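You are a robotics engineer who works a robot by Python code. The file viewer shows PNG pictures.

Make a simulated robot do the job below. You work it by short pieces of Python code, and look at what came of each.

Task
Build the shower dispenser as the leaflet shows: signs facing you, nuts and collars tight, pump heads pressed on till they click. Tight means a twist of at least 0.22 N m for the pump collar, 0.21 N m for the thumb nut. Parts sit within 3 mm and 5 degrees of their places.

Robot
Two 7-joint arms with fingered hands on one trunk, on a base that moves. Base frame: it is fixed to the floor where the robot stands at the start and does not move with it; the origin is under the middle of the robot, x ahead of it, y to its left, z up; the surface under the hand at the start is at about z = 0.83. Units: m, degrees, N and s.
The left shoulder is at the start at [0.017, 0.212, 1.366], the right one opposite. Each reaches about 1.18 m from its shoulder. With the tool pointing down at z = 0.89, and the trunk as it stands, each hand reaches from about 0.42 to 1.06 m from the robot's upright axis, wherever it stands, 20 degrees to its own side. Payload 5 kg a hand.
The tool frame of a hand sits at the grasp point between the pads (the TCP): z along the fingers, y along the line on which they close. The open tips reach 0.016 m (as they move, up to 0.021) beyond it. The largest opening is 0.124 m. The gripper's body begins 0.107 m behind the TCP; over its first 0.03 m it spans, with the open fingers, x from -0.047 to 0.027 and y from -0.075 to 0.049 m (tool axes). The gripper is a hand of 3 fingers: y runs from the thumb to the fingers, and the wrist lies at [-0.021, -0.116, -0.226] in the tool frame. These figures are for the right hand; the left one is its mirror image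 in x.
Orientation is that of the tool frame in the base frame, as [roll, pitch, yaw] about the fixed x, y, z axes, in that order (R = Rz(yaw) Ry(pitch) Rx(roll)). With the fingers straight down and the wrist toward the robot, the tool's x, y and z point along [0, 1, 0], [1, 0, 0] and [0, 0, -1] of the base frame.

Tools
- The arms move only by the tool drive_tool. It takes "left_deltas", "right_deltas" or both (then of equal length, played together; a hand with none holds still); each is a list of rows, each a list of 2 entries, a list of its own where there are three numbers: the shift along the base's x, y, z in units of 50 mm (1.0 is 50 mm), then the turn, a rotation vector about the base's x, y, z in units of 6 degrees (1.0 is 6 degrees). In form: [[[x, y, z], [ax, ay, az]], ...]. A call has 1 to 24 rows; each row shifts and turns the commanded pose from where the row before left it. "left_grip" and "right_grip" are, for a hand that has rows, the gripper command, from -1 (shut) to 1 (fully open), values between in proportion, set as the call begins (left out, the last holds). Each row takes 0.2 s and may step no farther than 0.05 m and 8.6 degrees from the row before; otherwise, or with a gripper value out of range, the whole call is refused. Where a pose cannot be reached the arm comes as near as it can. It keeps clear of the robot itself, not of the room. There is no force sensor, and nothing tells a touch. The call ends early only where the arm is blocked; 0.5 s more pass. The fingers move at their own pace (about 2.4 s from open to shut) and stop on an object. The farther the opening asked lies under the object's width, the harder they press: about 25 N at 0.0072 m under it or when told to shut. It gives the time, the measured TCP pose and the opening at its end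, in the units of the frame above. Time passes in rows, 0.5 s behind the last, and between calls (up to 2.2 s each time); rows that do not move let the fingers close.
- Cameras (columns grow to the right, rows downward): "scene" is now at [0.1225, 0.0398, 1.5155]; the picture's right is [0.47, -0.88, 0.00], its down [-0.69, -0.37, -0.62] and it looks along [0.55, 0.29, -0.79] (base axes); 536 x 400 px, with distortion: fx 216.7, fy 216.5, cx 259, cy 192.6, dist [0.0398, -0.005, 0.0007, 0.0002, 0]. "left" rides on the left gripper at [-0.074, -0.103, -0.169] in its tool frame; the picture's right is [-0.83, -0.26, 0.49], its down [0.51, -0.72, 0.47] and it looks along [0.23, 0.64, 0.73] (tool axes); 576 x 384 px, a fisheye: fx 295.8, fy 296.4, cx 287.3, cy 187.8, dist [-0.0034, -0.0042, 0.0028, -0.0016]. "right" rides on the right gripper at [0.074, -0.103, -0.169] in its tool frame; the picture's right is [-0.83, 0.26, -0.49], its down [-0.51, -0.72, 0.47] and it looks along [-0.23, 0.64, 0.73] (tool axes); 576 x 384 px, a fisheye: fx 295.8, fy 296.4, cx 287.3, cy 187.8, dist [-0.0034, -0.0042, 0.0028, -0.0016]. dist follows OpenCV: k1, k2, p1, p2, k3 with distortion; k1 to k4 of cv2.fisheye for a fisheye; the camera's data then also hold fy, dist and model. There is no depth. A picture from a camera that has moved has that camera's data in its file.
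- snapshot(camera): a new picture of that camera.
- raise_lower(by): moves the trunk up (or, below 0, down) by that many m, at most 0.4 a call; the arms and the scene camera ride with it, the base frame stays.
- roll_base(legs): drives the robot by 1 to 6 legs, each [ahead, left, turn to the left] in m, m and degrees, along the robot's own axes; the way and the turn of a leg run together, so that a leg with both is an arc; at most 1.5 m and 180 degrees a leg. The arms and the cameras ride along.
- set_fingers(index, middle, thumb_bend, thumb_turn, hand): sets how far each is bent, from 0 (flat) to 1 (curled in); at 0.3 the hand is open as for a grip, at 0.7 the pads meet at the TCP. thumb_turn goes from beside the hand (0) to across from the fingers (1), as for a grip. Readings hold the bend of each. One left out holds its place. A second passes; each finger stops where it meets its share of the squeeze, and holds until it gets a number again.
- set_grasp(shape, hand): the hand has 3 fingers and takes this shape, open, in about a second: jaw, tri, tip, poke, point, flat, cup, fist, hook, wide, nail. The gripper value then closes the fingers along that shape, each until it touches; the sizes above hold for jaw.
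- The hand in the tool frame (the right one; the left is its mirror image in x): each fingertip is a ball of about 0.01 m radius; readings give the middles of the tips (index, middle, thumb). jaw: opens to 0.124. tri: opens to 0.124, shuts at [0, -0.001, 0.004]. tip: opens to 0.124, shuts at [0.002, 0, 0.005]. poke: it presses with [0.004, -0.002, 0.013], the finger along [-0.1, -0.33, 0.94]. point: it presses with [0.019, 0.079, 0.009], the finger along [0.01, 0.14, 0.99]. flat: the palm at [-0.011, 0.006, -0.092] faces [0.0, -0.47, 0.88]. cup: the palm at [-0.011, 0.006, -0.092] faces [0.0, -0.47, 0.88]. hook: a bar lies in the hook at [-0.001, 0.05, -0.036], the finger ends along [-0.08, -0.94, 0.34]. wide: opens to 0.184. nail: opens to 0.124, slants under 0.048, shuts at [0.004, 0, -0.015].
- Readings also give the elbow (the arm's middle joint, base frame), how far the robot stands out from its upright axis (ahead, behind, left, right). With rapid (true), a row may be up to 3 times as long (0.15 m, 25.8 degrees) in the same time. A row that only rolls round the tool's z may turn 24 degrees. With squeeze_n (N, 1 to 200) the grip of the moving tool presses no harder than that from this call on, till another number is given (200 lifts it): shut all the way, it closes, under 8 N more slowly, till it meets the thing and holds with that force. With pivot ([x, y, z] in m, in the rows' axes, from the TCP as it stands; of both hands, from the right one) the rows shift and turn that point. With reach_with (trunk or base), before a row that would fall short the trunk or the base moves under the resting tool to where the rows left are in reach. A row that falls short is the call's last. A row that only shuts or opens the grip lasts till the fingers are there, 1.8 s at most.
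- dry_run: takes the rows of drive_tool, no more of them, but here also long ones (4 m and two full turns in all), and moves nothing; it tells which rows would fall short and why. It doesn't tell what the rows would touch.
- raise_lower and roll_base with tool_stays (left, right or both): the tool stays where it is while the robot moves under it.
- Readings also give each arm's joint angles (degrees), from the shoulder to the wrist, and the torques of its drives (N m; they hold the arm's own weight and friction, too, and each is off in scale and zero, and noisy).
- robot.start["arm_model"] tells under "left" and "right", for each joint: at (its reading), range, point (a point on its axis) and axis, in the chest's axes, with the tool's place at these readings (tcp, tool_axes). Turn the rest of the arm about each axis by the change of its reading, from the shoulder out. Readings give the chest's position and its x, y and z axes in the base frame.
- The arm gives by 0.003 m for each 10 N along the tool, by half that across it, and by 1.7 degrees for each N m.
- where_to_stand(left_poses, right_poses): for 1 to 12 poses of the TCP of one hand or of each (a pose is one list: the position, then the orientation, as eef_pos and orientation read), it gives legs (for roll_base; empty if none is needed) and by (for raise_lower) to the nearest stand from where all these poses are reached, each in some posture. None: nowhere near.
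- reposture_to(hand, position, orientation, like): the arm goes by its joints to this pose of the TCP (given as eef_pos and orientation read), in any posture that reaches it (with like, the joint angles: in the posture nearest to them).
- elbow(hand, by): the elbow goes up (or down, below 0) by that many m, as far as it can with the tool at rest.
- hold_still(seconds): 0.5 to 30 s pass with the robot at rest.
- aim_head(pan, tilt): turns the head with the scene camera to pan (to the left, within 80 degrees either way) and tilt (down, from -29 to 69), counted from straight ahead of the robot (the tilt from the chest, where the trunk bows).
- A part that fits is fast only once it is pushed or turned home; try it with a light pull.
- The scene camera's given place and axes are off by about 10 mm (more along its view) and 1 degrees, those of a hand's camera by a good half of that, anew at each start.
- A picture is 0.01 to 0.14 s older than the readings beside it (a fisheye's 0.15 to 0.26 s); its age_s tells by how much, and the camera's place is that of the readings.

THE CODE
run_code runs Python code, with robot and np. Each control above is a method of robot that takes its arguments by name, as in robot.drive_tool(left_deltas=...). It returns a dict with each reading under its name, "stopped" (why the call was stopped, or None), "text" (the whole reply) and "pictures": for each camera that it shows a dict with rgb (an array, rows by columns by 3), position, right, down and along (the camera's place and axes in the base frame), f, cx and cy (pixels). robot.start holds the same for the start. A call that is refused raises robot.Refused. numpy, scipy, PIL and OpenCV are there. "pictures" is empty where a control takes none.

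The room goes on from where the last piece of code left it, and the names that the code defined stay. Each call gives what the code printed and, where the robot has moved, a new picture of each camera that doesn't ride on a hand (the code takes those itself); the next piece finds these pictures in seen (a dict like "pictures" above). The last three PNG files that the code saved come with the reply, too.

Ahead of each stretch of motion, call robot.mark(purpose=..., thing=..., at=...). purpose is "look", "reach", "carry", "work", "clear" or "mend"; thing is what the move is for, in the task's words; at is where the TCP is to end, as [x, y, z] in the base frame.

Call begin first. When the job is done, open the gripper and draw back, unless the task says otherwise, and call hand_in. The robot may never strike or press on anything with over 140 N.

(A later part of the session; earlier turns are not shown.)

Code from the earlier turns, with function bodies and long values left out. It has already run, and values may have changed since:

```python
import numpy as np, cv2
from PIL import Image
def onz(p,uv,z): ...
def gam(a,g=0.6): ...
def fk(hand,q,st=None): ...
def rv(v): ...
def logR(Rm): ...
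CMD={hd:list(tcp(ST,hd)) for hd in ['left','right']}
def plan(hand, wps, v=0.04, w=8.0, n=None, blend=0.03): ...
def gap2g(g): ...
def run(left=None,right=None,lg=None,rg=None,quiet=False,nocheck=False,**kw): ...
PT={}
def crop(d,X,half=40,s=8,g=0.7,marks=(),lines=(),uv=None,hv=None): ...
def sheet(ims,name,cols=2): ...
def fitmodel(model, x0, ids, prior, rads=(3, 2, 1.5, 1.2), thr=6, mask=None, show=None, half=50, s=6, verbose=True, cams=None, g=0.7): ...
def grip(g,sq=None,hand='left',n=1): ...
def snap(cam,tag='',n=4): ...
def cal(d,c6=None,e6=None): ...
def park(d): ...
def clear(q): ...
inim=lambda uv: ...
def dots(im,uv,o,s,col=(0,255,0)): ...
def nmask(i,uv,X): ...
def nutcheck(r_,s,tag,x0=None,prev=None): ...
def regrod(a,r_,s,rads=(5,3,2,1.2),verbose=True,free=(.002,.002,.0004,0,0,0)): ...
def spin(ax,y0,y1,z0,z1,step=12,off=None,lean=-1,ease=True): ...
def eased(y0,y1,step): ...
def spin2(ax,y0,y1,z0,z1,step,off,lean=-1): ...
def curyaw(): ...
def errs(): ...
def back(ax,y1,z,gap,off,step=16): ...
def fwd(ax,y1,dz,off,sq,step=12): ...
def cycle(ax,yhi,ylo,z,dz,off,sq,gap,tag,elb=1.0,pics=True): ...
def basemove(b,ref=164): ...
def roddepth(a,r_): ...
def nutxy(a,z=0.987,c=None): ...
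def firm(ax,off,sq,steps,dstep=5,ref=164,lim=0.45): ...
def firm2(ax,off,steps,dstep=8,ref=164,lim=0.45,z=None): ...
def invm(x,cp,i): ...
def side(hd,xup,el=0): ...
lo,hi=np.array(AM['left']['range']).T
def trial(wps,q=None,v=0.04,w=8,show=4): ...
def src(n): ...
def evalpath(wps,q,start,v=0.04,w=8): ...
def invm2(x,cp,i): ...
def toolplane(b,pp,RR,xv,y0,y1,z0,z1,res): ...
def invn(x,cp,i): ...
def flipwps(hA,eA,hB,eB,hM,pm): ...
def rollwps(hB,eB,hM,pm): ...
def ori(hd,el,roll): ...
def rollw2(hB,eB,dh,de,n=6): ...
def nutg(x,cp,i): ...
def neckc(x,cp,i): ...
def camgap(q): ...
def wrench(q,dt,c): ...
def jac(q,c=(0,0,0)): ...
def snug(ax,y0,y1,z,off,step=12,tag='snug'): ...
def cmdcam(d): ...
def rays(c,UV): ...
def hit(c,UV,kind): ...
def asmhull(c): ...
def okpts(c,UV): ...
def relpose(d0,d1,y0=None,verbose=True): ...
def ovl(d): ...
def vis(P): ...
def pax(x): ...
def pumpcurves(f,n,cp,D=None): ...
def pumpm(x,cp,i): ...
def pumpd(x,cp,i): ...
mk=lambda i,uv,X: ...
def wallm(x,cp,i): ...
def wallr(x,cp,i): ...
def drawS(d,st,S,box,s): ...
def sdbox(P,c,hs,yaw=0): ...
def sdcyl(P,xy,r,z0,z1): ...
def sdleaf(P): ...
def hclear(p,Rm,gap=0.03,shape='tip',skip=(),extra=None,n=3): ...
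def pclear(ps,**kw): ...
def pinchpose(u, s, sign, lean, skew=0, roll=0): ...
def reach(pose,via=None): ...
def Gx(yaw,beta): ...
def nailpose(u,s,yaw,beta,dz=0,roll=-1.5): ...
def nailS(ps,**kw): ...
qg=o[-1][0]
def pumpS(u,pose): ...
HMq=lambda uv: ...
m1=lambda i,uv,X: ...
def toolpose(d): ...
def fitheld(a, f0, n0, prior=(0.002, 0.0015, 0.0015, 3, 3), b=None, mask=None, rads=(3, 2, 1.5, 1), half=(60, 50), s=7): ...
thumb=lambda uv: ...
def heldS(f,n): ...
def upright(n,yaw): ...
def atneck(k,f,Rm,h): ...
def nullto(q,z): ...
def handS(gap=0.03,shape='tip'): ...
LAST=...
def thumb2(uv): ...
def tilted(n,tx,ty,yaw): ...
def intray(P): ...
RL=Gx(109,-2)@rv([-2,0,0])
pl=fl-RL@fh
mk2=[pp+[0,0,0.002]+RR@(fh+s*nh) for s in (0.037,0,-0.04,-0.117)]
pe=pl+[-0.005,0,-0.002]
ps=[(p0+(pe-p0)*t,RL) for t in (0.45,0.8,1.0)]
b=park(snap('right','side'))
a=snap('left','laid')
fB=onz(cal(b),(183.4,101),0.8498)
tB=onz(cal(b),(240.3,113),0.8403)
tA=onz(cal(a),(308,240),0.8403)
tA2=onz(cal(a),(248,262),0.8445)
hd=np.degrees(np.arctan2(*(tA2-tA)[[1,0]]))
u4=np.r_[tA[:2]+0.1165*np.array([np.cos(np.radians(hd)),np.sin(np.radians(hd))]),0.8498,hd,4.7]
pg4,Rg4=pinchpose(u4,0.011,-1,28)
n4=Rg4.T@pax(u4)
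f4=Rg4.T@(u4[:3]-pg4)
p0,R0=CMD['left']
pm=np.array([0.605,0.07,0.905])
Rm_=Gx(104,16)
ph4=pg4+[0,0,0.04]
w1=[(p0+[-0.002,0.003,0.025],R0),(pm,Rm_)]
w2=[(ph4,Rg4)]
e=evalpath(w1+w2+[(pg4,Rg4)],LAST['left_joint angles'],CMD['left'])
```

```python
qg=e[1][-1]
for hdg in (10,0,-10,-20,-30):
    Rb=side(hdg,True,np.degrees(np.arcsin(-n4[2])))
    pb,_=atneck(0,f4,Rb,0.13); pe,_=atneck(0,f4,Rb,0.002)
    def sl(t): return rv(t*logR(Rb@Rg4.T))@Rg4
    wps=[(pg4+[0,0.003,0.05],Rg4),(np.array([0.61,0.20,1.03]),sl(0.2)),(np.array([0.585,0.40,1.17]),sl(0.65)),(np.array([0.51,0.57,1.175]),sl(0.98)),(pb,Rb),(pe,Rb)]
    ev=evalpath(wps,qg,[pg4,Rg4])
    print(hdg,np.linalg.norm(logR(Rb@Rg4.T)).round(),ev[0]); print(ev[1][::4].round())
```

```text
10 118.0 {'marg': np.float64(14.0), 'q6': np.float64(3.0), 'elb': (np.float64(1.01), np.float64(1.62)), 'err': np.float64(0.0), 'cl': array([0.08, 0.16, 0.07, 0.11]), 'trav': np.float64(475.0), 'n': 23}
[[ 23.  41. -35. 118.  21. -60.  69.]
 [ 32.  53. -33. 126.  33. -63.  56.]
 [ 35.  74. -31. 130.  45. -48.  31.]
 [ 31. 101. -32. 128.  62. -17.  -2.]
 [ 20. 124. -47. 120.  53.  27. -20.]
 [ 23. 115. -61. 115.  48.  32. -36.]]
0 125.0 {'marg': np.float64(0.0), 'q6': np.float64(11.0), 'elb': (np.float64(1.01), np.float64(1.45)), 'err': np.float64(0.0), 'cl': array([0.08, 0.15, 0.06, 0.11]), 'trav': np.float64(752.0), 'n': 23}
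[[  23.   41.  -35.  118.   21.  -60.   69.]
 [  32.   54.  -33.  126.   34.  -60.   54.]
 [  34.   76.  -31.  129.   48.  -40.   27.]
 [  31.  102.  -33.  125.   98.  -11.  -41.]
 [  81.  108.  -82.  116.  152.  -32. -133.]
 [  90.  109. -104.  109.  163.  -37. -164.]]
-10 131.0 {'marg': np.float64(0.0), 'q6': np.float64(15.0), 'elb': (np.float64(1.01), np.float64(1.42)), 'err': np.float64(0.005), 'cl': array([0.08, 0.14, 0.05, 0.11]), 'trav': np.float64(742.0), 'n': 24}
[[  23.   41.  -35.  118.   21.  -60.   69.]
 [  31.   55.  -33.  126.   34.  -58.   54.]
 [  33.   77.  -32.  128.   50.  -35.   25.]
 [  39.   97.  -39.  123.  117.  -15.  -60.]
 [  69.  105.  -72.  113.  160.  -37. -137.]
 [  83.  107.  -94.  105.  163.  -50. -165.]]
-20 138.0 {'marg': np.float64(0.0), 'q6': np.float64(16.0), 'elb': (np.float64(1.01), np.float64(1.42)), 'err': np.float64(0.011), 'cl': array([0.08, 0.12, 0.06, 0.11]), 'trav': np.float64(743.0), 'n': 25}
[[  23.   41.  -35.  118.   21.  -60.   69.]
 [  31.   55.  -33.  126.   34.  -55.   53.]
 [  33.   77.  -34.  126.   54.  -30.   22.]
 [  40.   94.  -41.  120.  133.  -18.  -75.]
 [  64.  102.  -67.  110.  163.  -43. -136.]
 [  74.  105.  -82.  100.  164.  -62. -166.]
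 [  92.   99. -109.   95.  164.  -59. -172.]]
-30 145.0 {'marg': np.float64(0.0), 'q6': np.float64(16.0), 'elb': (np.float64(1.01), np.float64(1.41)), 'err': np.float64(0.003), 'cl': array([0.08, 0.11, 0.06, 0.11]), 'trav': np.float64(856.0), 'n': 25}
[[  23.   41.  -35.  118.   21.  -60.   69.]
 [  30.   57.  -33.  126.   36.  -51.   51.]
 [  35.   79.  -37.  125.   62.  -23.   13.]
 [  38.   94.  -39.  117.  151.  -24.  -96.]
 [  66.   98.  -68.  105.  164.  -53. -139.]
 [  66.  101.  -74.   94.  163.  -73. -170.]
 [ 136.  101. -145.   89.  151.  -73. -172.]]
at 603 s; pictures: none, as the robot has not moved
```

```python
print(lo,hi)
for lean in (28,18,10):
  pg_,Rg_=pinchpose(u4,0.011,-1,lean)
  n_=Rg_.T@pax(u4); f_=Rg_.T@(u4[:3]-pg_)
  qg_=evalpath(w1+[(pg_+[0,0,0.04],Rg_),(pg_,Rg_)],LAST['left_joint angles'],CMD['left'])[1][-1]
  for hdg in (15,25,35,45):
    Rb=side(hdg,True,np.degrees(np.arcsin(-n_[2])))
    pb,_=atneck(0,f_,Rb,0.13); pe,_=atneck(0,f_,Rb,0.002)
    def sl(t): return rv(t*logR(Rb@Rg_.T))@Rg_
    wps=[(pg_+[0,0.003,0.05],Rg_),(np.array([0.61,0.20,1.03]),sl(0.2)),(np.array([0.585,0.40,1.17]),sl(0.65)),(np.array([0.51,0.57,1.175]),sl(0.98)),(pb,Rb),(pe,Rb)]
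    ev=evalpath(wps,qg_,[pg_,Rg_]); d=ev[0]
    print(lean,hdg,'marg',d['marg'],'q6',d['q6'],'elb',np.round(d['elb'],2),'err',d['err'],d['cl'],'trav',d['trav'],ev[1][-1].round(),hclear(pe,Rb,0.026,'tip'))
```

```text
[ -66.  -23. -147.    2. -164. -115. -172.] [170. 147. 147. 144. 164. 115. 172.]
28 15 marg 13.0 q6 1.0 elb [1.01 1.57] err 0.0 [0.08 0.16 0.06 0.11] trav 465.0 [ 49. 107. -81. 115.  44.  22. -37.] [(0.0071, 'neck0', 0), (0.0136, 'nutL', 5), (0.0137, 'pumpM', 1)]
28 25 marg 12.0 q6 2.0 elb [1.01 1.51] err 0.0 [0.08 0.16 0.06 0.11] trav 504.0 [  97.  110. -118.  119.   15.    4.  -11.] [(0.0037, 'pumpM', 2), (0.0071, 'neck0', 0), (0.0153, 'nutL', 5)]
28 35 marg 11.0 q6 9.0 elb [1.01 1.51] err 0.0 [0.08 0.15 0.06 0.11] trav 511.0 [  97.  109. -120.  124.  -23.  -11.   31.] [(-0.0069, 'pumpM', 2), (0.0071, 'neck0', 0), (0.0177, 'nutL', 5)]
28 45 marg 9.0 q6 24.0 elb [1.01 1.51] err 0.0 [0.08 0.15 0.06 0.11] trav 466.0 [ 63. 104. -93. 127. -31. -30.  50.] [(-0.0071, 'pumpM', 2), (0.0071, 'neck0', 0), (0.0205, 'neck1', 1)]
18 15 marg 10.0 q6 1.0 elb [1.   1.47] err 0.0 [0.09 0.18 0.06 0.11] trav 588.0 [ 118.  116. -134.  114.  -11.   18.   -1.] [(0.0071, 'neck0', 0), (0.0137, 'nutL', 5), (0.0137, 'pumpM', 1)]
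18 25 marg 8.0 q6 1.0 elb [1.01 1.48] err 0.0 [0.09 0.17 0.06 0.12] trav 592.0 [ 125.  120. -139.  120.  -40.    6.   28.] [(0.0021, 'pumpM', 2), (0.0071, 'neck0', 0), (0.0146, 'neck1', 1)]
18 35 marg 7.0 q6 18.0 elb [1.01 1.5 ] err 0.0 [0.09 0.17 0.06 0.12] trav 536.0 [  75.  105. -108.  124.  -63.  -28.   66.] [(-0.0078, 'pumpM', 2), (0.0071, 'neck0', 0), (0.0143, 'neck1', 2)]
18 45 marg 6.0 q6 34.0 elb [1.01 1.51] err 0.0 [0.09 0.16 0.06 0.12] trav 451.0 [ 47. 102. -85. 128. -46. -43.  58.] [(-0.0099, 'pumpM', 2), (0.0071, 'neck0', 0), (0.0143, 'neck1', 2)]
10 15 marg 5.0 q6 8.0 elb [1.   1.46] err 0.0 [0.1  0.18 0.06 0.11] trav 746.0 [ 148.  138. -142.  113.  -59.   34.   29.] [(0.0071, 'neck0', 0), (0.0137, 'pumpM', 1), (0.0138, 'nutL', 5)]
10 25 marg 6.0 q6 13.0 elb [1.   1.48] err 0.0 [0.1  0.18 0.06 0.11] trav 605.0 [  73.  104. -110.  119.  -95.  -33.   88.] [(0.0025, 'pumpM', 2), (0.0071, 'neck0', 0), (0.0099, 'neck1', 2)]
10 35 marg 5.0 q6 30.0 elb [1.  1.5] err 0.0 [0.1  0.17 0.06 0.11] trav 492.0 [ 50. 102. -91. 123. -70. -43.  70.] [(-0.0095, 'pumpM', 2), (0.0071, 'neck0', 0), (0.0077, 'neck1', 2)]
10 45 marg 4.0 q6 43.0 elb [1.   1.51] err 0.0 [0.1  0.17 0.06 0.11] trav 431.0 [ 38.  99. -80. 127. -54. -53.  58.] [(-0.0148, 'pumpM', 2), (0.0071, 'neck0', 0), (0.0077, 'neck1', 2)]
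at 603 s; pictures: none, as the robot has not moved
```

```python
from scipy.optimize import least_squares
print(type(fk('left',qg)), [np.shape(x) for x in fk('left',qg)])
def iksols(p,Rm,N=150,seed=0):
    rng=np.random.default_rng(seed); sols=[]
    def fun(q):
        o=fk('left',q); return np.r_[(o[0]-p)*10,np.radians(logR(o[1]@Rm.T))]
    for _ in range(N):
        q0=lo+5+(hi-lo-10)*rng.random(7)
        s=least_squares(fun,q0,bounds=(lo+1,hi-1),max_nfev=60)
        if s.cost<1e-8: sols.append(s.x)
    return sols
Rb=side(-10,True,32.7); pe,_=atneck(0,f4,Rb,0.002)
S=iksols(pe,Rb,60)
o=fk('left',S[0]); print(o[2] if len(o)>2 else '')
```

```text
<class 'tuple'> [(3,), (3, 3), (7, 3), (7, 3)]
[[ 0.0164  0.1275  1.3665]
 [ 0.0164  0.2113  1.3665]
 [-0.0095  0.3518  1.3807]
 [-0.0408  0.6868  1.3939]
 [ 0.0746  0.7262  1.3142]
 [ 0.3225  0.7337  1.1449]
 [ 0.3532  0.6947  1.1212]]
at 603 s; pictures: none, as the robot has not moved
```

```python
def table(p,Rm,N=120):
    S=iksols(p,Rm,N); rows={}
    for q in S:
        el=fk('left',q)[2][3]; mg=min((q-lo).min(),(hi-q).min())
        key=(round(el[2]/0.08),q[5]>0)
        if key not in rows or mg>rows[key][0]: rows[key]=(mg,q,el,clear(q))
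    for k in sorted(rows,key=lambda k:(k[1],k[0])):
        mg,q,el,c=rows[k]; print('  marg %.0f'%mg,q.round(),el.round(2),np.round(c,2))
for hdg in (-10,10):
    Rb=side(hdg,True,32.7); pe,_=atneck(0,f4,Rb,0.002); print(hdg); table(pe,Rb)
```

```text
-10
  marg 6 [  12.   25.   51.  100.   87. -109. -133.] [0.05 0.44 0.95] [0.16 0.27 0.1  0.16]
  marg 33 [ -15.   48.   39.  100.  113.  -76. -139.] [-0.09  0.58  1.08] [0.16 0.27 0.1  0.21]
  marg 33 [ -16.   48.   39.  100.  114.  -75. -139.] [-0.09  0.58  1.08] [0.16 0.27 0.1  0.21]
  marg 24 [ -31.   60.   38.  100.  130.  -62. -148.] [-0.11  0.64  1.18] [0.16 0.27 0.09 0.22]
  marg 4 [ 113.  106. -126.  100.  157.  -49. -168.] [-0.08  0.68  1.32] [0.16 0.27 0.06 0.22]
  marg 4 [  16.  106.  -53.  100. -160.  -49.  158.] [0.03 0.68 1.47] [0.16 0.27 0.07 0.22]
  marg 27 [ -15.  117.  -39.  100. -137.  -57.  140.] [0.12 0.65 1.53] [0.16 0.26 0.1  0.22]
  marg 22 [ -0.  36.  44. 100. -81.  93.  46.] [-0.03  0.51  0.99] [0.16 0.27 0.1  0.19]
  marg 44 [-21.  52.  38. 100. -61.  70.  38.] [-0.1   0.6   1.12] [0.16 0.27 0.1  0.22]
  marg 38 [-28.  58.  38. 100. -53.  64.  34.] [-0.11  0.63  1.16] [0.16 0.27 0.1  0.22]
  marg 23 [-43.  67.  41. 100. -40.  56.  24.] [-0.1   0.66  1.24] [0.16 0.27 0.07 0.22]
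  marg 44 [ 74. 102. -98. 100.  -6.  47.  -2.] [-0.04  0.69  1.39] [0.16 0.27 0.06 0.22]
  marg 44 [ 66. 102. -92. 100.  -3.  47.  -5.] [-0.04  0.69  1.4 ] [0.16 0.27 0.06 0.22]
  marg 39 [  7. 108. -48. 100.  25.  50. -26.] [0.05 0.67 1.49] [0.16 0.27 0.08 0.22]
10
  marg 17 [  11.   17.   55.  112.   75.  -98. -123.] [0.04 0.38 0.92] [0.16 0.31 0.15 0.18]
  marg 32 [  -9.   32.   45.  112.   91.  -73. -120.] [-0.09  0.49  0.99] [0.16 0.31 0.15 0.21]
  marg 32 [ -14.   37.   43.  112.   95.  -66. -121.] [-0.11  0.52  1.02] [0.16 0.31 0.15 0.22]
  marg 32 [ -34.   52.   41.  112.  113.  -44. -127.] [-0.16  0.6   1.15] [0.16 0.31 0.12 0.22]
  marg 24 [ -42.   58.   43.  112.  121.  -37. -132.] [-0.15  0.63  1.2 ] [0.16 0.31 0.09 0.22]
  marg 14 [ -52.   63.   46.  112.  132.  -31. -140.] [-0.15  0.65  1.25] [0.16 0.31 0.08 0.22]
  marg 9 [ 109.  111. -124.  112.  155.  -25. -159.] [-0.12  0.67  1.33] [0.16 0.31 0.06 0.22]
  marg 3 [ 111.   17.  126.  112.  -65. -112.  128.] [0.46 0.38 1.43] [0.16 0.09 0.15 0.22]
  marg 32 [   1.  114.  -49.  112. -117.  -40.  129.] [0.07 0.66 1.53] [0.16 0.3  0.1  0.22]
  marg 17 [-28. 130. -41. 112. -97. -62. 121.] [0.22 0.59 1.58] [0.16 0.27 0.15 0.22]
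  marg 5 [  21.   11.   61.  112. -113.  110.   53.] [0.12 0.33 0.91] [0.16 0.31 0.15 0.15]
  marg 32 [-17.  39.  42. 112. -83.  62.  59.] [-0.12  0.53  1.04] [0.16 0.31 0.15 0.22]
  marg 32 [-32.  51.  41. 112. -70.  46.  54.] [-0.15  0.6   1.14] [0.16 0.31 0.13 0.22]
  marg 26 [-40.  56.  42. 112. -61.  39.  49.] [-0.16  0.62  1.19] [0.16 0.31 0.1  0.22]
  marg 15 [-51.  62.  45. 112. -50.  32.  41.] [-0.15  0.65  1.25] [0.16 0.31 0.08 0.22]
  marg 32 [  93.  108. -114.  112.   -7.   23.    6.] [-0.1   0.68  1.37] [0.16 0.31 0.06 0.22]
  marg 32 [  73.  106. -100.  112.   12.   23.  -10.] [-0.08  0.68  1.41] [0.16 0.31 0.06 0.22]
  marg 32 [ 28. 108. -66. 112.  45.  30. -38.] [-0.    0.68  1.48] [0.16 0.31 0.07 0.22]
  marg 26 [-14. 121. -43. 112.  73.  50. -56.] [0.13 0.63 1.56] [0.16 0.29 0.14 0.22]
at 603 s; pictures: none, as the robot has not moved
```

```python
def iknear(p,Rm,q0,w=0.0005):
    def fun(q):
        o=fk('left',q); return np.r_[(o[0]-p)*100,np.radians(logR(o[1]@Rm.T))*10,w*(q-q0)]
    return least_squares(fun,np.clip(q0,lo+2,hi-2),bounds=(lo+1,hi-1)).x
def jpath(qa,qb,n=8):
    out=[]
    for t in np.linspace(0,1,n+1)[1:]:
        o=fk('left',np.array(qa)+(np.array(qb)-np.array(qa))*t); out.append((o[0],o[1]))
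    return out
for hdg in (10,0,-10):
    Rb=side(hdg,True,32.7); pb,_=atneck(0,f4,Rb,0.13); pe,_=atneck(0,f4,Rb,0.002)
    pA=pg4+[0.0,0.02,0.10]
    qa=iknear(pA,Rg4,qg); qb=iknear(pb+[0.0,0,0.03],Rb,np.array([-9,32,45,112,91,-73,-120.]))
    J=jpath(qa,qb,10)
    print(hdg,qa.round(),qb.round())
    if hdg==10:
        for p,Rm in J: print('   ',p.round(3),'z',Rm[:,2].round(2),'n',(Rm@n4).round(2),hclear(p,Rm,0.01,'tip',extra=heldS(f4,n4),n=1))
    ev=evalpath([(pA,Rg4)]+J+[(pb,Rb),(pe,Rb)],qg,[pg4,Rg4]); print(ev[0]); print(ev[1][::4].round())
```

```text
10 [ 27.  44. -32. 124.  28. -67.  70.] [  -6.   43.   52.  118.   95.  -77. -104.]
    [0.594 0.176 0.962] z [ 0.06 -0.38 -0.92] n [-0.07  0.98  0.18] [(0.0974, 'head3', 24)]
    [0.59  0.221 0.972] z [ 0.04 -0.29 -0.96] n [0.07 0.96 0.28] [(0.0847, 'head3', 21)]
    [0.584 0.267 0.984] z [ 0.06 -0.21 -0.98] n [0.19 0.91 0.37] [(0.074, 'head3', 21)]
    [0.576 0.315 0.999] z [ 0.1  -0.13 -0.99] n [0.29 0.83 0.47] [(0.0713, 'plate', 6)]
    [0.566 0.363 1.015] z [ 0.18 -0.06 -0.98] n [0.36 0.74 0.57] [(0.053, 'nutR', 6)]
    [0.554 0.411 1.035] z [ 0.29  0.   -0.96] n [0.39 0.62 0.68] [(0.0259, 'plate', 23)]
    [0.54  0.459 1.059] z [ 0.42  0.06 -0.91] n [0.37 0.48 0.8 ] [(-0.01, 'bottles', 21)]
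    [0.523 0.505 1.088] z [ 0.56  0.1  -0.82] n [0.3  0.33 0.9 ] [(0.001, 'plate', 21)]
    [0.503 0.548 1.123] z [ 0.7   0.13 -0.7 ] n [0.17 0.17 0.97] [(0.002, 'pumpM', 21)]
    [0.478 0.588 1.163] z [ 0.83  0.15 -0.54] n [-0.  0.  1.] [(0.0452, 'neck0', 21)]
{'marg': np.float64(1.0), 'q6': np.float64(13.0), 'elb': (np.float64(1.01), np.float64(1.44)), 'err': np.float64(0.0), 'cl': array([0.08, 0.17, 0.06, 0.11]), 'trav': np.float64(732.0), 'n': 23}
[[  23.   41.  -35.  118.   22.  -60.   69.]
 [  30.   54.  -32.  123.   39.  -61.   55.]
 [  29.   77.  -33.  122.   63.  -39.   16.]
 [  30.  101.  -44.  120.  114.  -13.  -57.]
 [  76.  111.  -83.  119.  150.  -24. -127.]
 [  94.  111. -107.  115.  159.  -25. -156.]]
0 [ 27.  44. -32. 124.  28. -67.  70.] [  -5.   46.   51.  112.  103.  -83. -112.]
{'marg': np.float64(0.0), 'q6': np.float64(22.0), 'elb': (np.float64(1.01), np.float64(1.45)), 'err': np.float64(0.0), 'cl': array([0.08, 0.16, 0.06, 0.11]), 'trav': np.float64(732.0), 'n': 25}
[[  23.   41.  -35.  118.   22.  -59.   69.]
 [  30.   54.  -33.  123.   39.  -62.   55.]
 [  30.   73.  -33.  120.   65.  -45.   15.]
 [  25.   95.  -35.  117.  110.  -24.  -49.]
 [  55.  106.  -66.  114.  156.  -28. -124.]
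 [  79.  112.  -88.  112.  163.  -39. -158.]
 [ 101.  107. -119.  106.  164.  -36. -170.]]
-10 [ 27.  44. -32. 124.  28. -67.  70.] [  -2.   48.   48.  106.  110.  -90. -120.]
{'marg': np.float64(0.0), 'q6': np.float64(31.0), 'elb': (np.float64(1.01), np.float64(1.46)), 'err': np.float64(0.005), 'cl': array([0.08, 0.15, 0.05, 0.11]), 'trav': np.float64(731.0), 'n': 26}
[[  23.   41.  -35.  118.   22.  -59.   69.]
 [  30.   54.  -33.  122.   40.  -63.   55.]
 [  32.   72.  -34.  117.   69.  -49.   11.]
 [  24.   90.  -32.  113.  110.  -34.  -50.]
 [  40.  103.  -54.  110.  156.  -36. -121.]
 [  74.  109.  -80.  107.  163.  -50. -157.]
 [  94.  104. -110.  101.  164.  -48. -171.]]
at 603 s; pictures: none, as the robot has not moved
```

```python
robot.mark(purpose='reach',thing='pump',at=pg4.round(4).tolist())
r=run(left=plan('left',w1,v=0.03,w=7))
LAST=robot.set_grasp(shape='tip',hand='left')
print(LAST['left_shape'],LAST['left_finger_gap'])
ph4=pg4+[0,-0.002,0.032]
ps=plan('left',[(ph4,Rg4)],n=5)
r=run(left=ps+[ps[-1]]*3,lg=gap2g(0.028),squeeze_n=10)
print(LAST['left_fingertips'])
a=snap('left','hover4'); b=park(snap('right','side')); sc=snap('scene','s')
n_=pax(u4); mk2=[u4[:3]+s*n_ for s in (0.037,0.0205,0,-0.04,-0.1165)]
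sheet([crop(a,mk2[3],90,5,marks=mk2),crop(b,mk2[2],50,9,marks=mk2)],'a.png',cols=2)
```

```text
left t 604.5 pos [0.6066 0.0691 0.9079] err mm [ 1.6 -0.9  2.9] ori [-179.9, 16.0, 103.6] err [-0.02  0.09 -0.43] gap 0.014 elbow [0.2022, 0.4479, 0.9944]
tip 0.1165
left t 607.5 pos [0.5972 0.1139 0.8885] err mm [2.2 1.  2.4] ori [179.9, 28.1, 101.2] err [-0.08 -0.11 -0.27] gap 0.0308 elbow [0.1368, 0.5139, 1.0075]
[[-0.0021, 0.0228, 0.0055], [0.0127, -0.0044, -0.0569], [0.0002, -0.03, 0.0031]]
pic 384 left hover4
pic 385 right side
pic 386 scene s
at 608 s; pictures: scene, a.png
```

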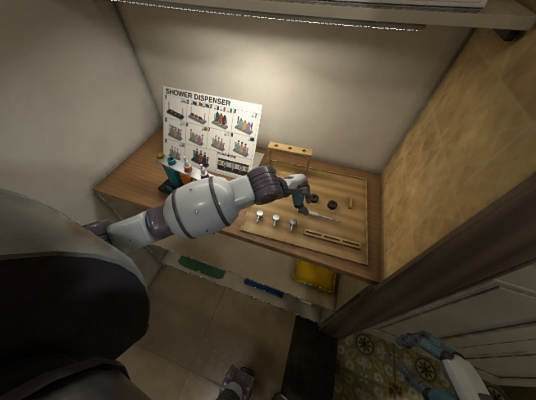

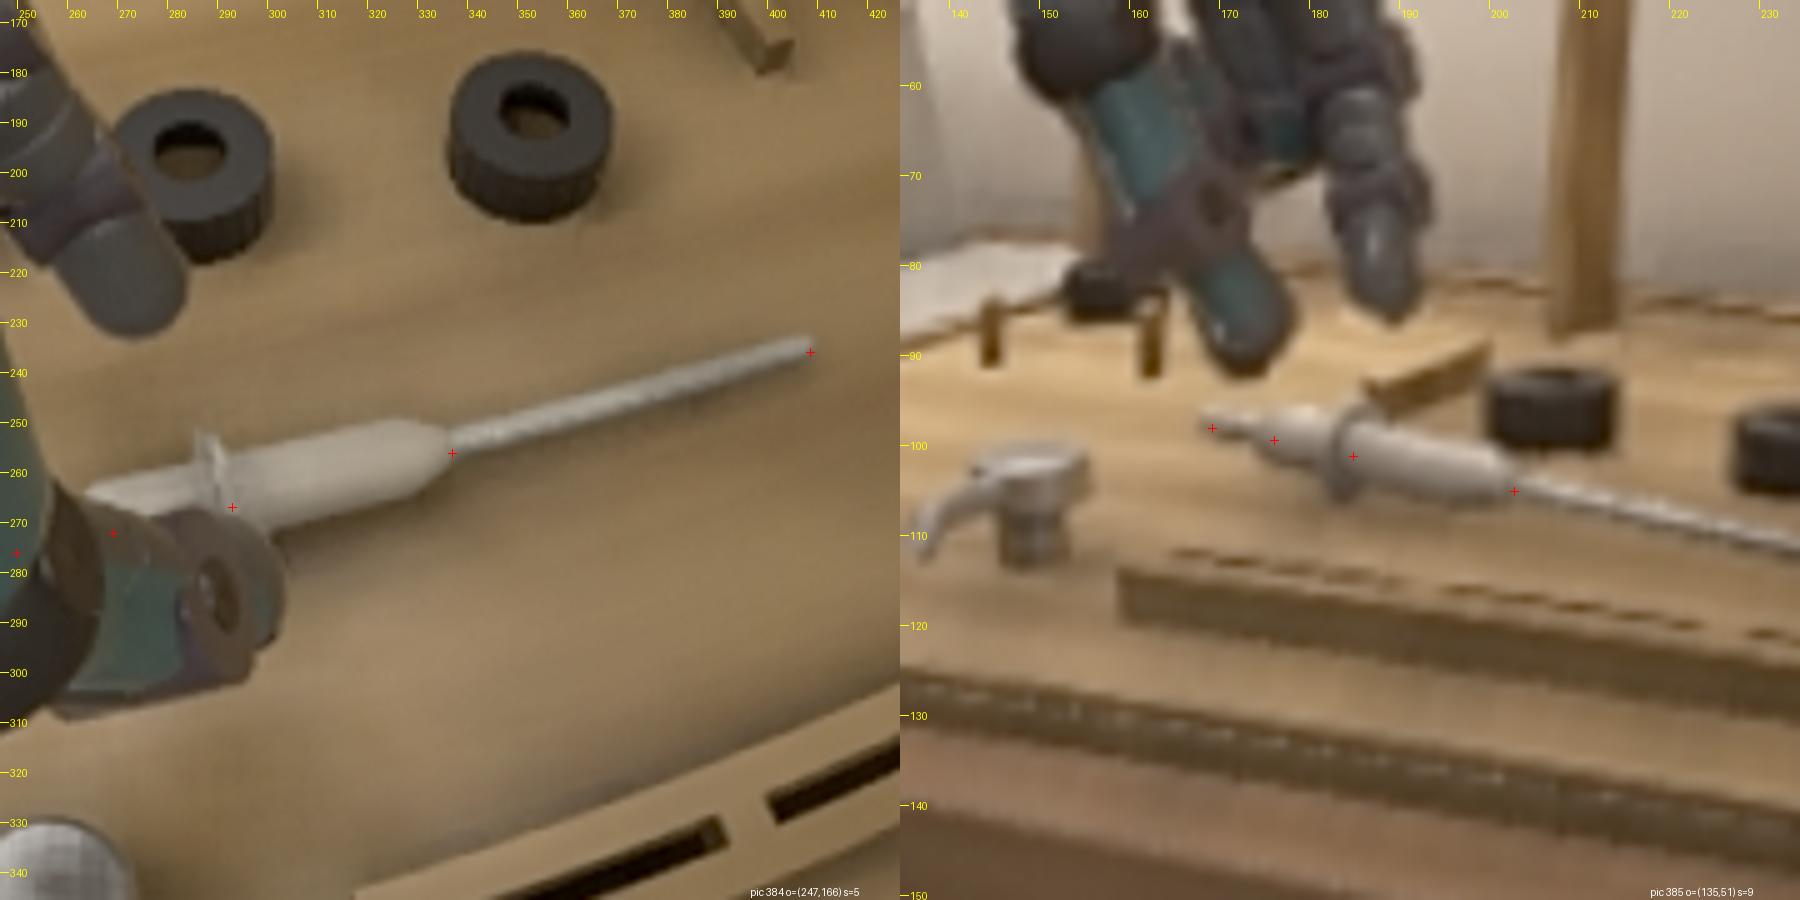

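```python
def th4(uv): return ((uv[:,0]<306)&(uv[:,1]>265))|(uv[:,0]<266)
x0=u4+[0.0015,0.003,0,-0.5,0]
u5=fitmodel(pumpm,x0,[384],prior=np.array([.004,.004,.0002,3,0.2]),mask=lambda i,uv,X:inim(uv)&~th4(uv),show='a.png',half=100,s=6)
print(u5)
print(PT['col2'],PT['col3'])
```

```text
fit [  0.5987   0.1032   0.8498 101.4846   4.5881] 
 sd [0.0002 0.0002 0.0002 0.1606 0.2623] n [83] med px 0.2
[  0.5987   0.1032   0.8498 101.4846   4.5881]
[0.67   0.1033 0.8534] [0.6745 0.0342 0.8538]
at 608 s; pictures: a.png
```

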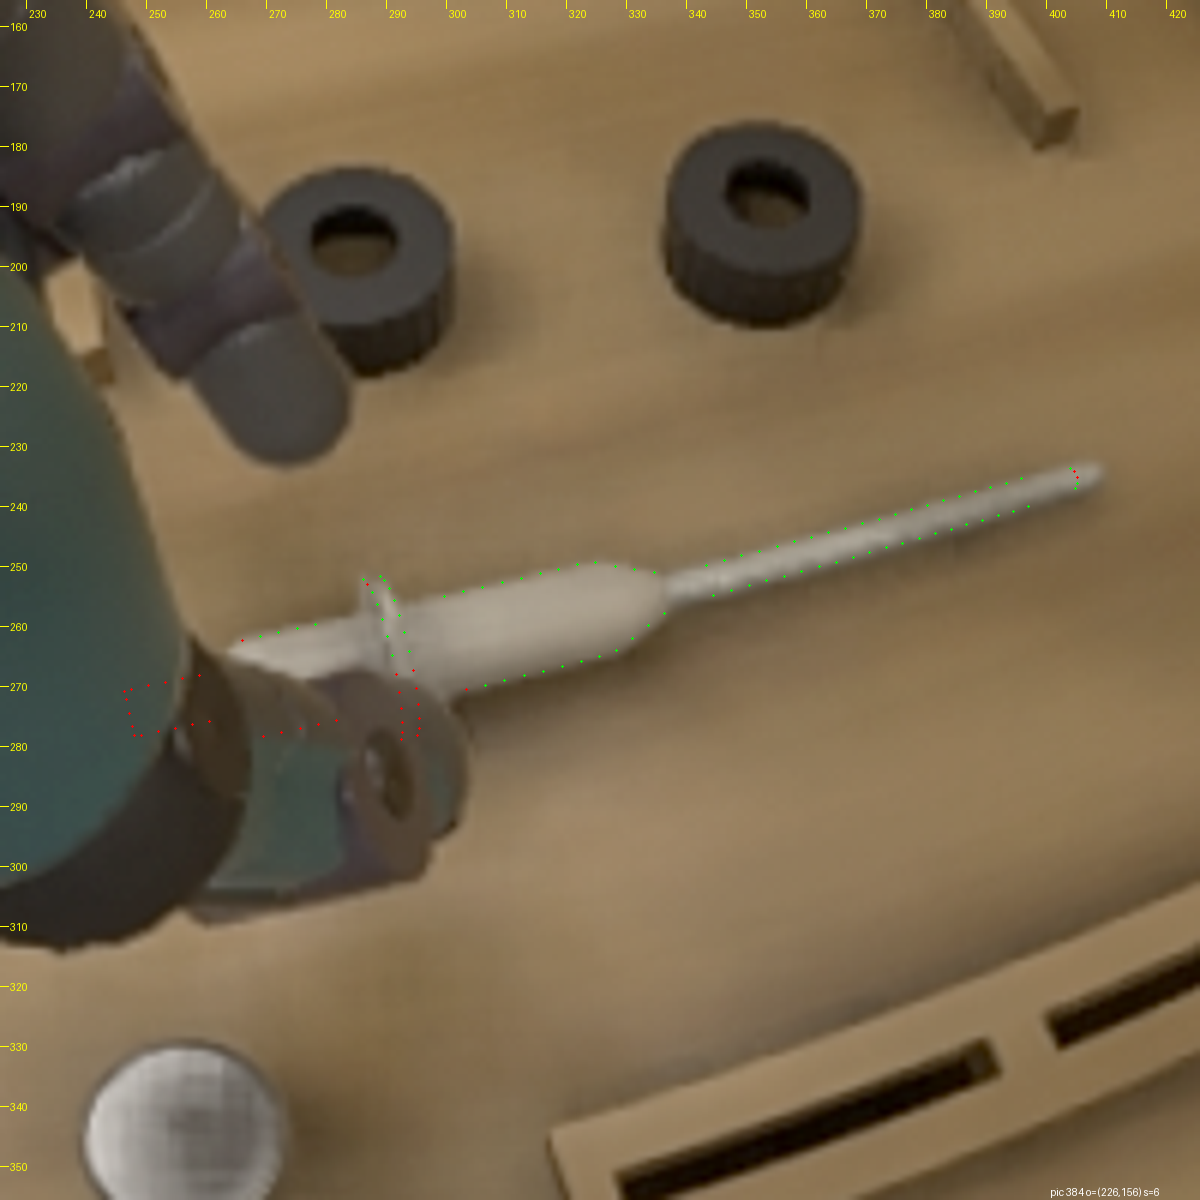

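```python
pg4,Rg4=pinchpose(u5,0.012,-1,28)
pc=pg4-[0.0016,0.0008,0.0022]
robot.mark(purpose='reach',thing='pump',at=pg4.round(4).tolist())
p0=CMD['left'][0].copy()
ps=[(p0+(pc-p0)*t,Rg4) for t in (0.25,0.52,0.76,0.92,1.0,1.0)]
r=run(left=ps,lg=gap2g(0.024))
print(pg4, np.array(LAST['left_eef_pos'])-pg4)
a=snap('left','at4'); b=park(snap('right','side'))
n_=pax(u5); mk2=[u5[:3]+s*n_ for s in (0.037,0.0205,0.012,0,-0.04,-0.1165)]
sheet([crop(a,mk2[3],50,9,marks=mk2),crop(b,mk2[2],30,15,marks=mk2)],'a.png',cols=2)
```

```text
left t 609.0 pos [0.5958 0.1167 0.8557] err mm [ 0.8 -0.7  3.7] ori [180.0, 28.1, 101.2] err [-0.1  -0.02 -0.28] gap 0.0255 elbow [0.1228, 0.508, 1.0022]
[0.5966 0.1182 0.8542] [-0.0008 -0.0015  0.0015]
pic 387 left at4
pic 388 right side
at 609 s; pictures: scene, a.png
```

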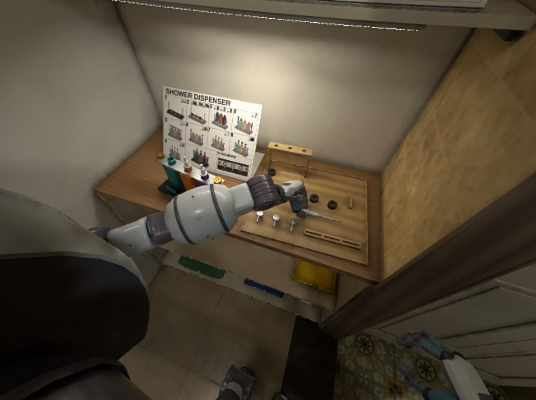

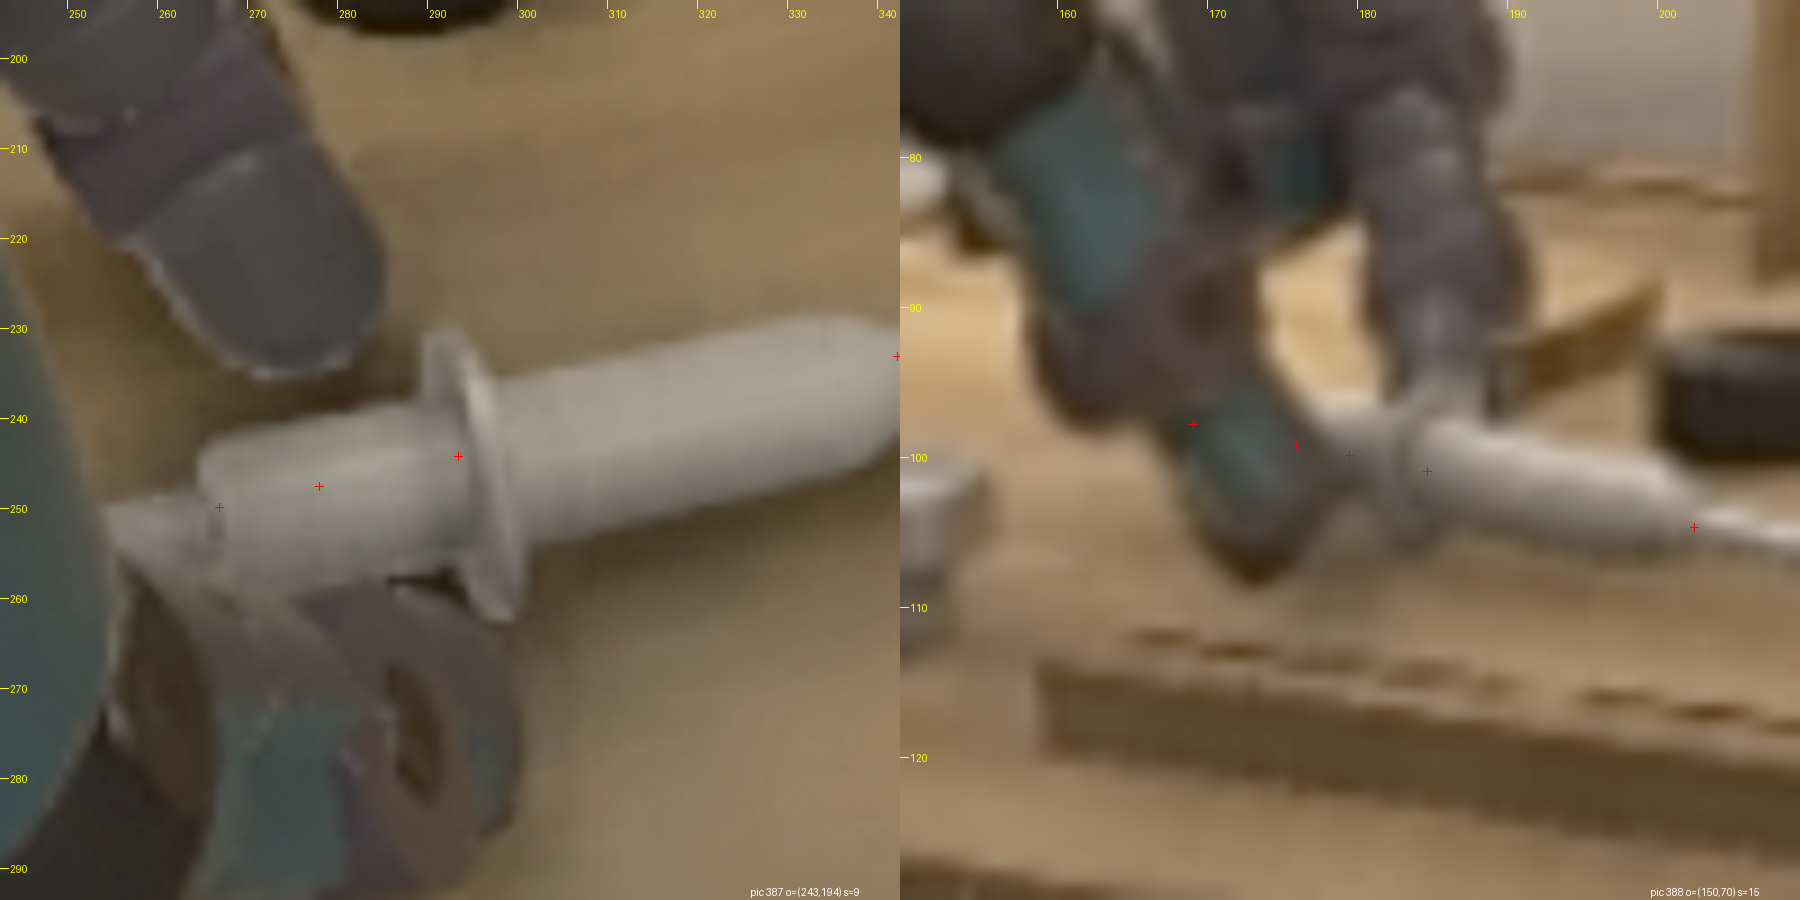

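```python
pc2=pc+[0,0.0006,-0.0008]
r=run(left=[(pc2,Rg4)]*5,lg=gap2g(0.004),squeeze_n=10)
print(LAST['left_fingertips'],LAST['left_finger_gap'])
a0=snap('left','pinch4')
g=LAST['left_finger_gap']
if 0.005<g<0.014:
    robot.mark(purpose='carry',thing='pump',at=[0.60,0.14,0.93])
    ps=[(pc2+np.array(d),Rg4) for d in [(0,0,0.006),(0,0.001,0.016),(0.001,0.004,0.032),(0.002,0.009,0.052),(0.003,0.013,0.066),(0.003,0.013,0.066)]]
    r=run(left=ps)
    print(LAST['left_fingertips'],LAST['left_finger_gap'])
a=snap('left','lift4')
sheet([crop(a0,None,90,5,uv=(320,250)) if False else Image.fromarray(gam(a0['rgb'],0.7)).crop((230,170,430,320)).resize((900,675),Image.BICUBIC),Image.fromarray(gam(a['rgb'],0.7)).crop((230,170,430,320)).resize((900,675),Image.BICUBIC)],'a.png',cols=2)
```

```text
left t 610.5 pos [0.5952 0.1193 0.8543] err mm [0.2 1.3 3.1] ori [180.0, 28.1, 101.2] err [-0.1  -0.02 -0.28] gap 0.0113 elbow [0.123, 0.5069, 1.0001]
[[-0.0041, 0.0136, 0.0048], [0.0131, -0.0046, -0.0626], [-0.001, -0.0147, 0.0028]] 0.0113
pic 389 left pinch4
left t 611.9 pos [0.5983 0.132  0.9206] err mm [0.3 1.  3.4] ori [179.9, 28.1, 101.2] err [-0.08 -0.11 -0.24] gap 0.0106 elbow [0.1414, 0.525, 1.0265]
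[[-0.0024, 0.0157, 0.0053], [0.0135, -0.0029, -0.0693], [0.0006, -0.0151, 0.0025]] 0.0106
pic 390 left lift4
at 612 s; pictures: scene, a.png
```

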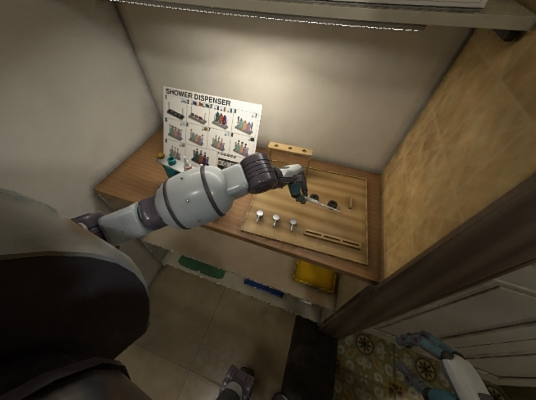

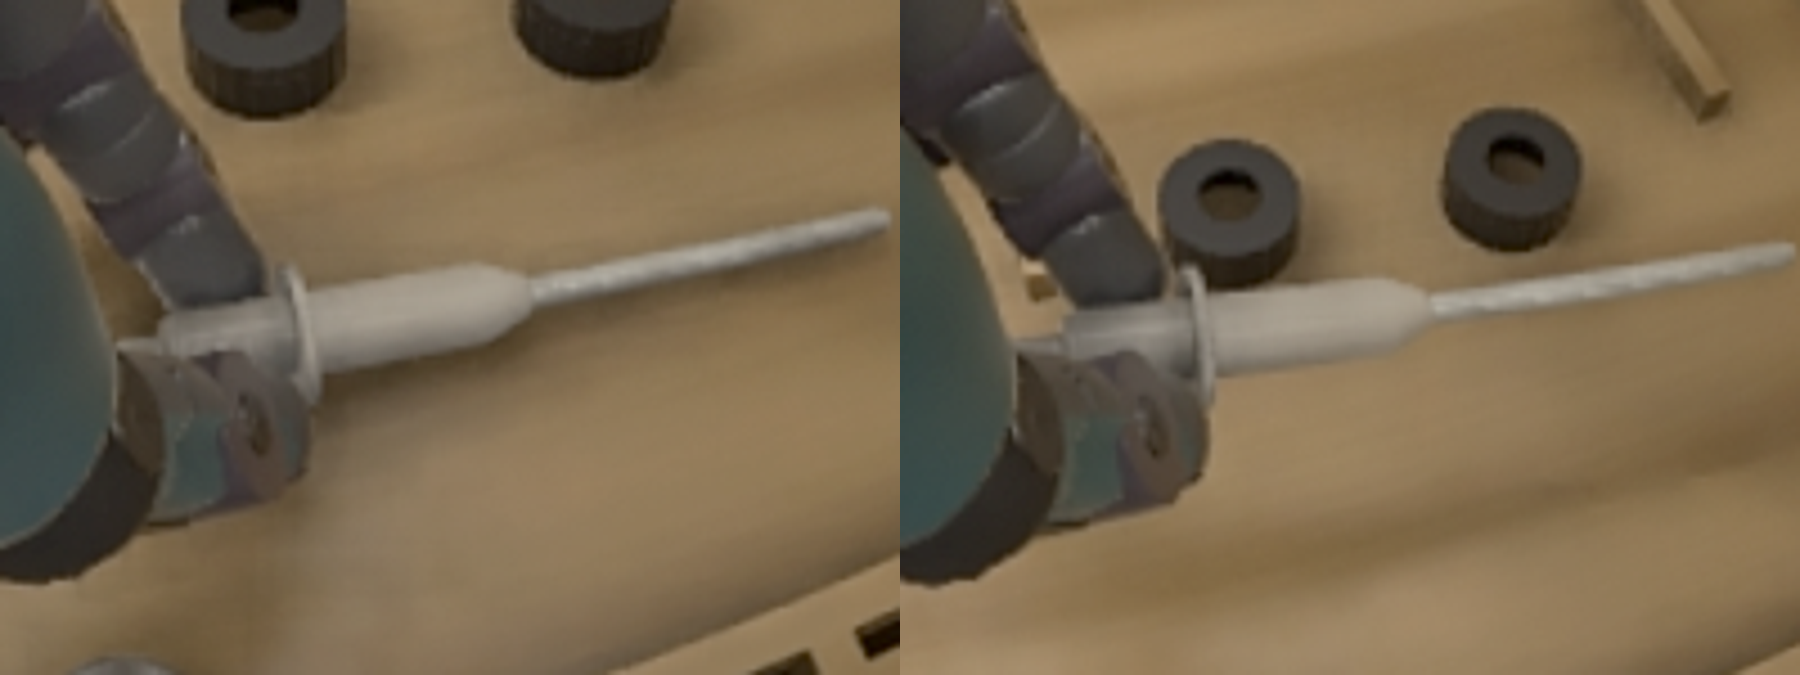

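```python
b=park(snap('right','side')); sc=snap('scene','s')
n0=Rg4.T@pax(u5); n0[1]+=0.07; n0/=np.linalg.norm(n0)
f0=np.array([-0.0009,0.0003,0.004])-0.012*n0
def th5(i,uv,X):
    if i==390: return inim(uv)&~(((uv[:,0]<300)&(uv[:,1]>247))|(uv[:,0]<291))
    return inim(uv)&(uv[:,0]>186)
res=fitheld(a,f0,n0,prior=(.003,.003,.001,5,0.001),mask=th5); print(res)
tp=toolpose(a); print(tp)
f5,n5=res
mk2=[tp[0]+tp[1]@(f5+s*n5) for s in (0.037,0,-0.04,-0.1165)]
sheet([crop(a,mk2[2],90,5,marks=mk2),crop(b,mk2[2],45,10,marks=mk2),crop(sc,mk2[2],30,15,marks=mk2)],'a.png',cols=2)
```

```text
pic 391 right side
pic 392 scene s
fit [-0.0086  0.0017  0.0184 -1.6251 -0.    ] 
 sd [0.0009 0.0015 0.0025 0.2158 0.001 ] n [56] med px 0.36
(array([-0.0086,  0.0017,  0.0184]), array([ 0.8418,  0.0415, -0.5381]))
(array([0.5986, 0.1316, 0.9198]), array([[-0.1708,  0.9809,  0.0934],
       [ 0.8655,  0.1947, -0.4616],
       [-0.471 ,  0.002 , -0.8821]]))
at 612 s; pictures: a.png
```

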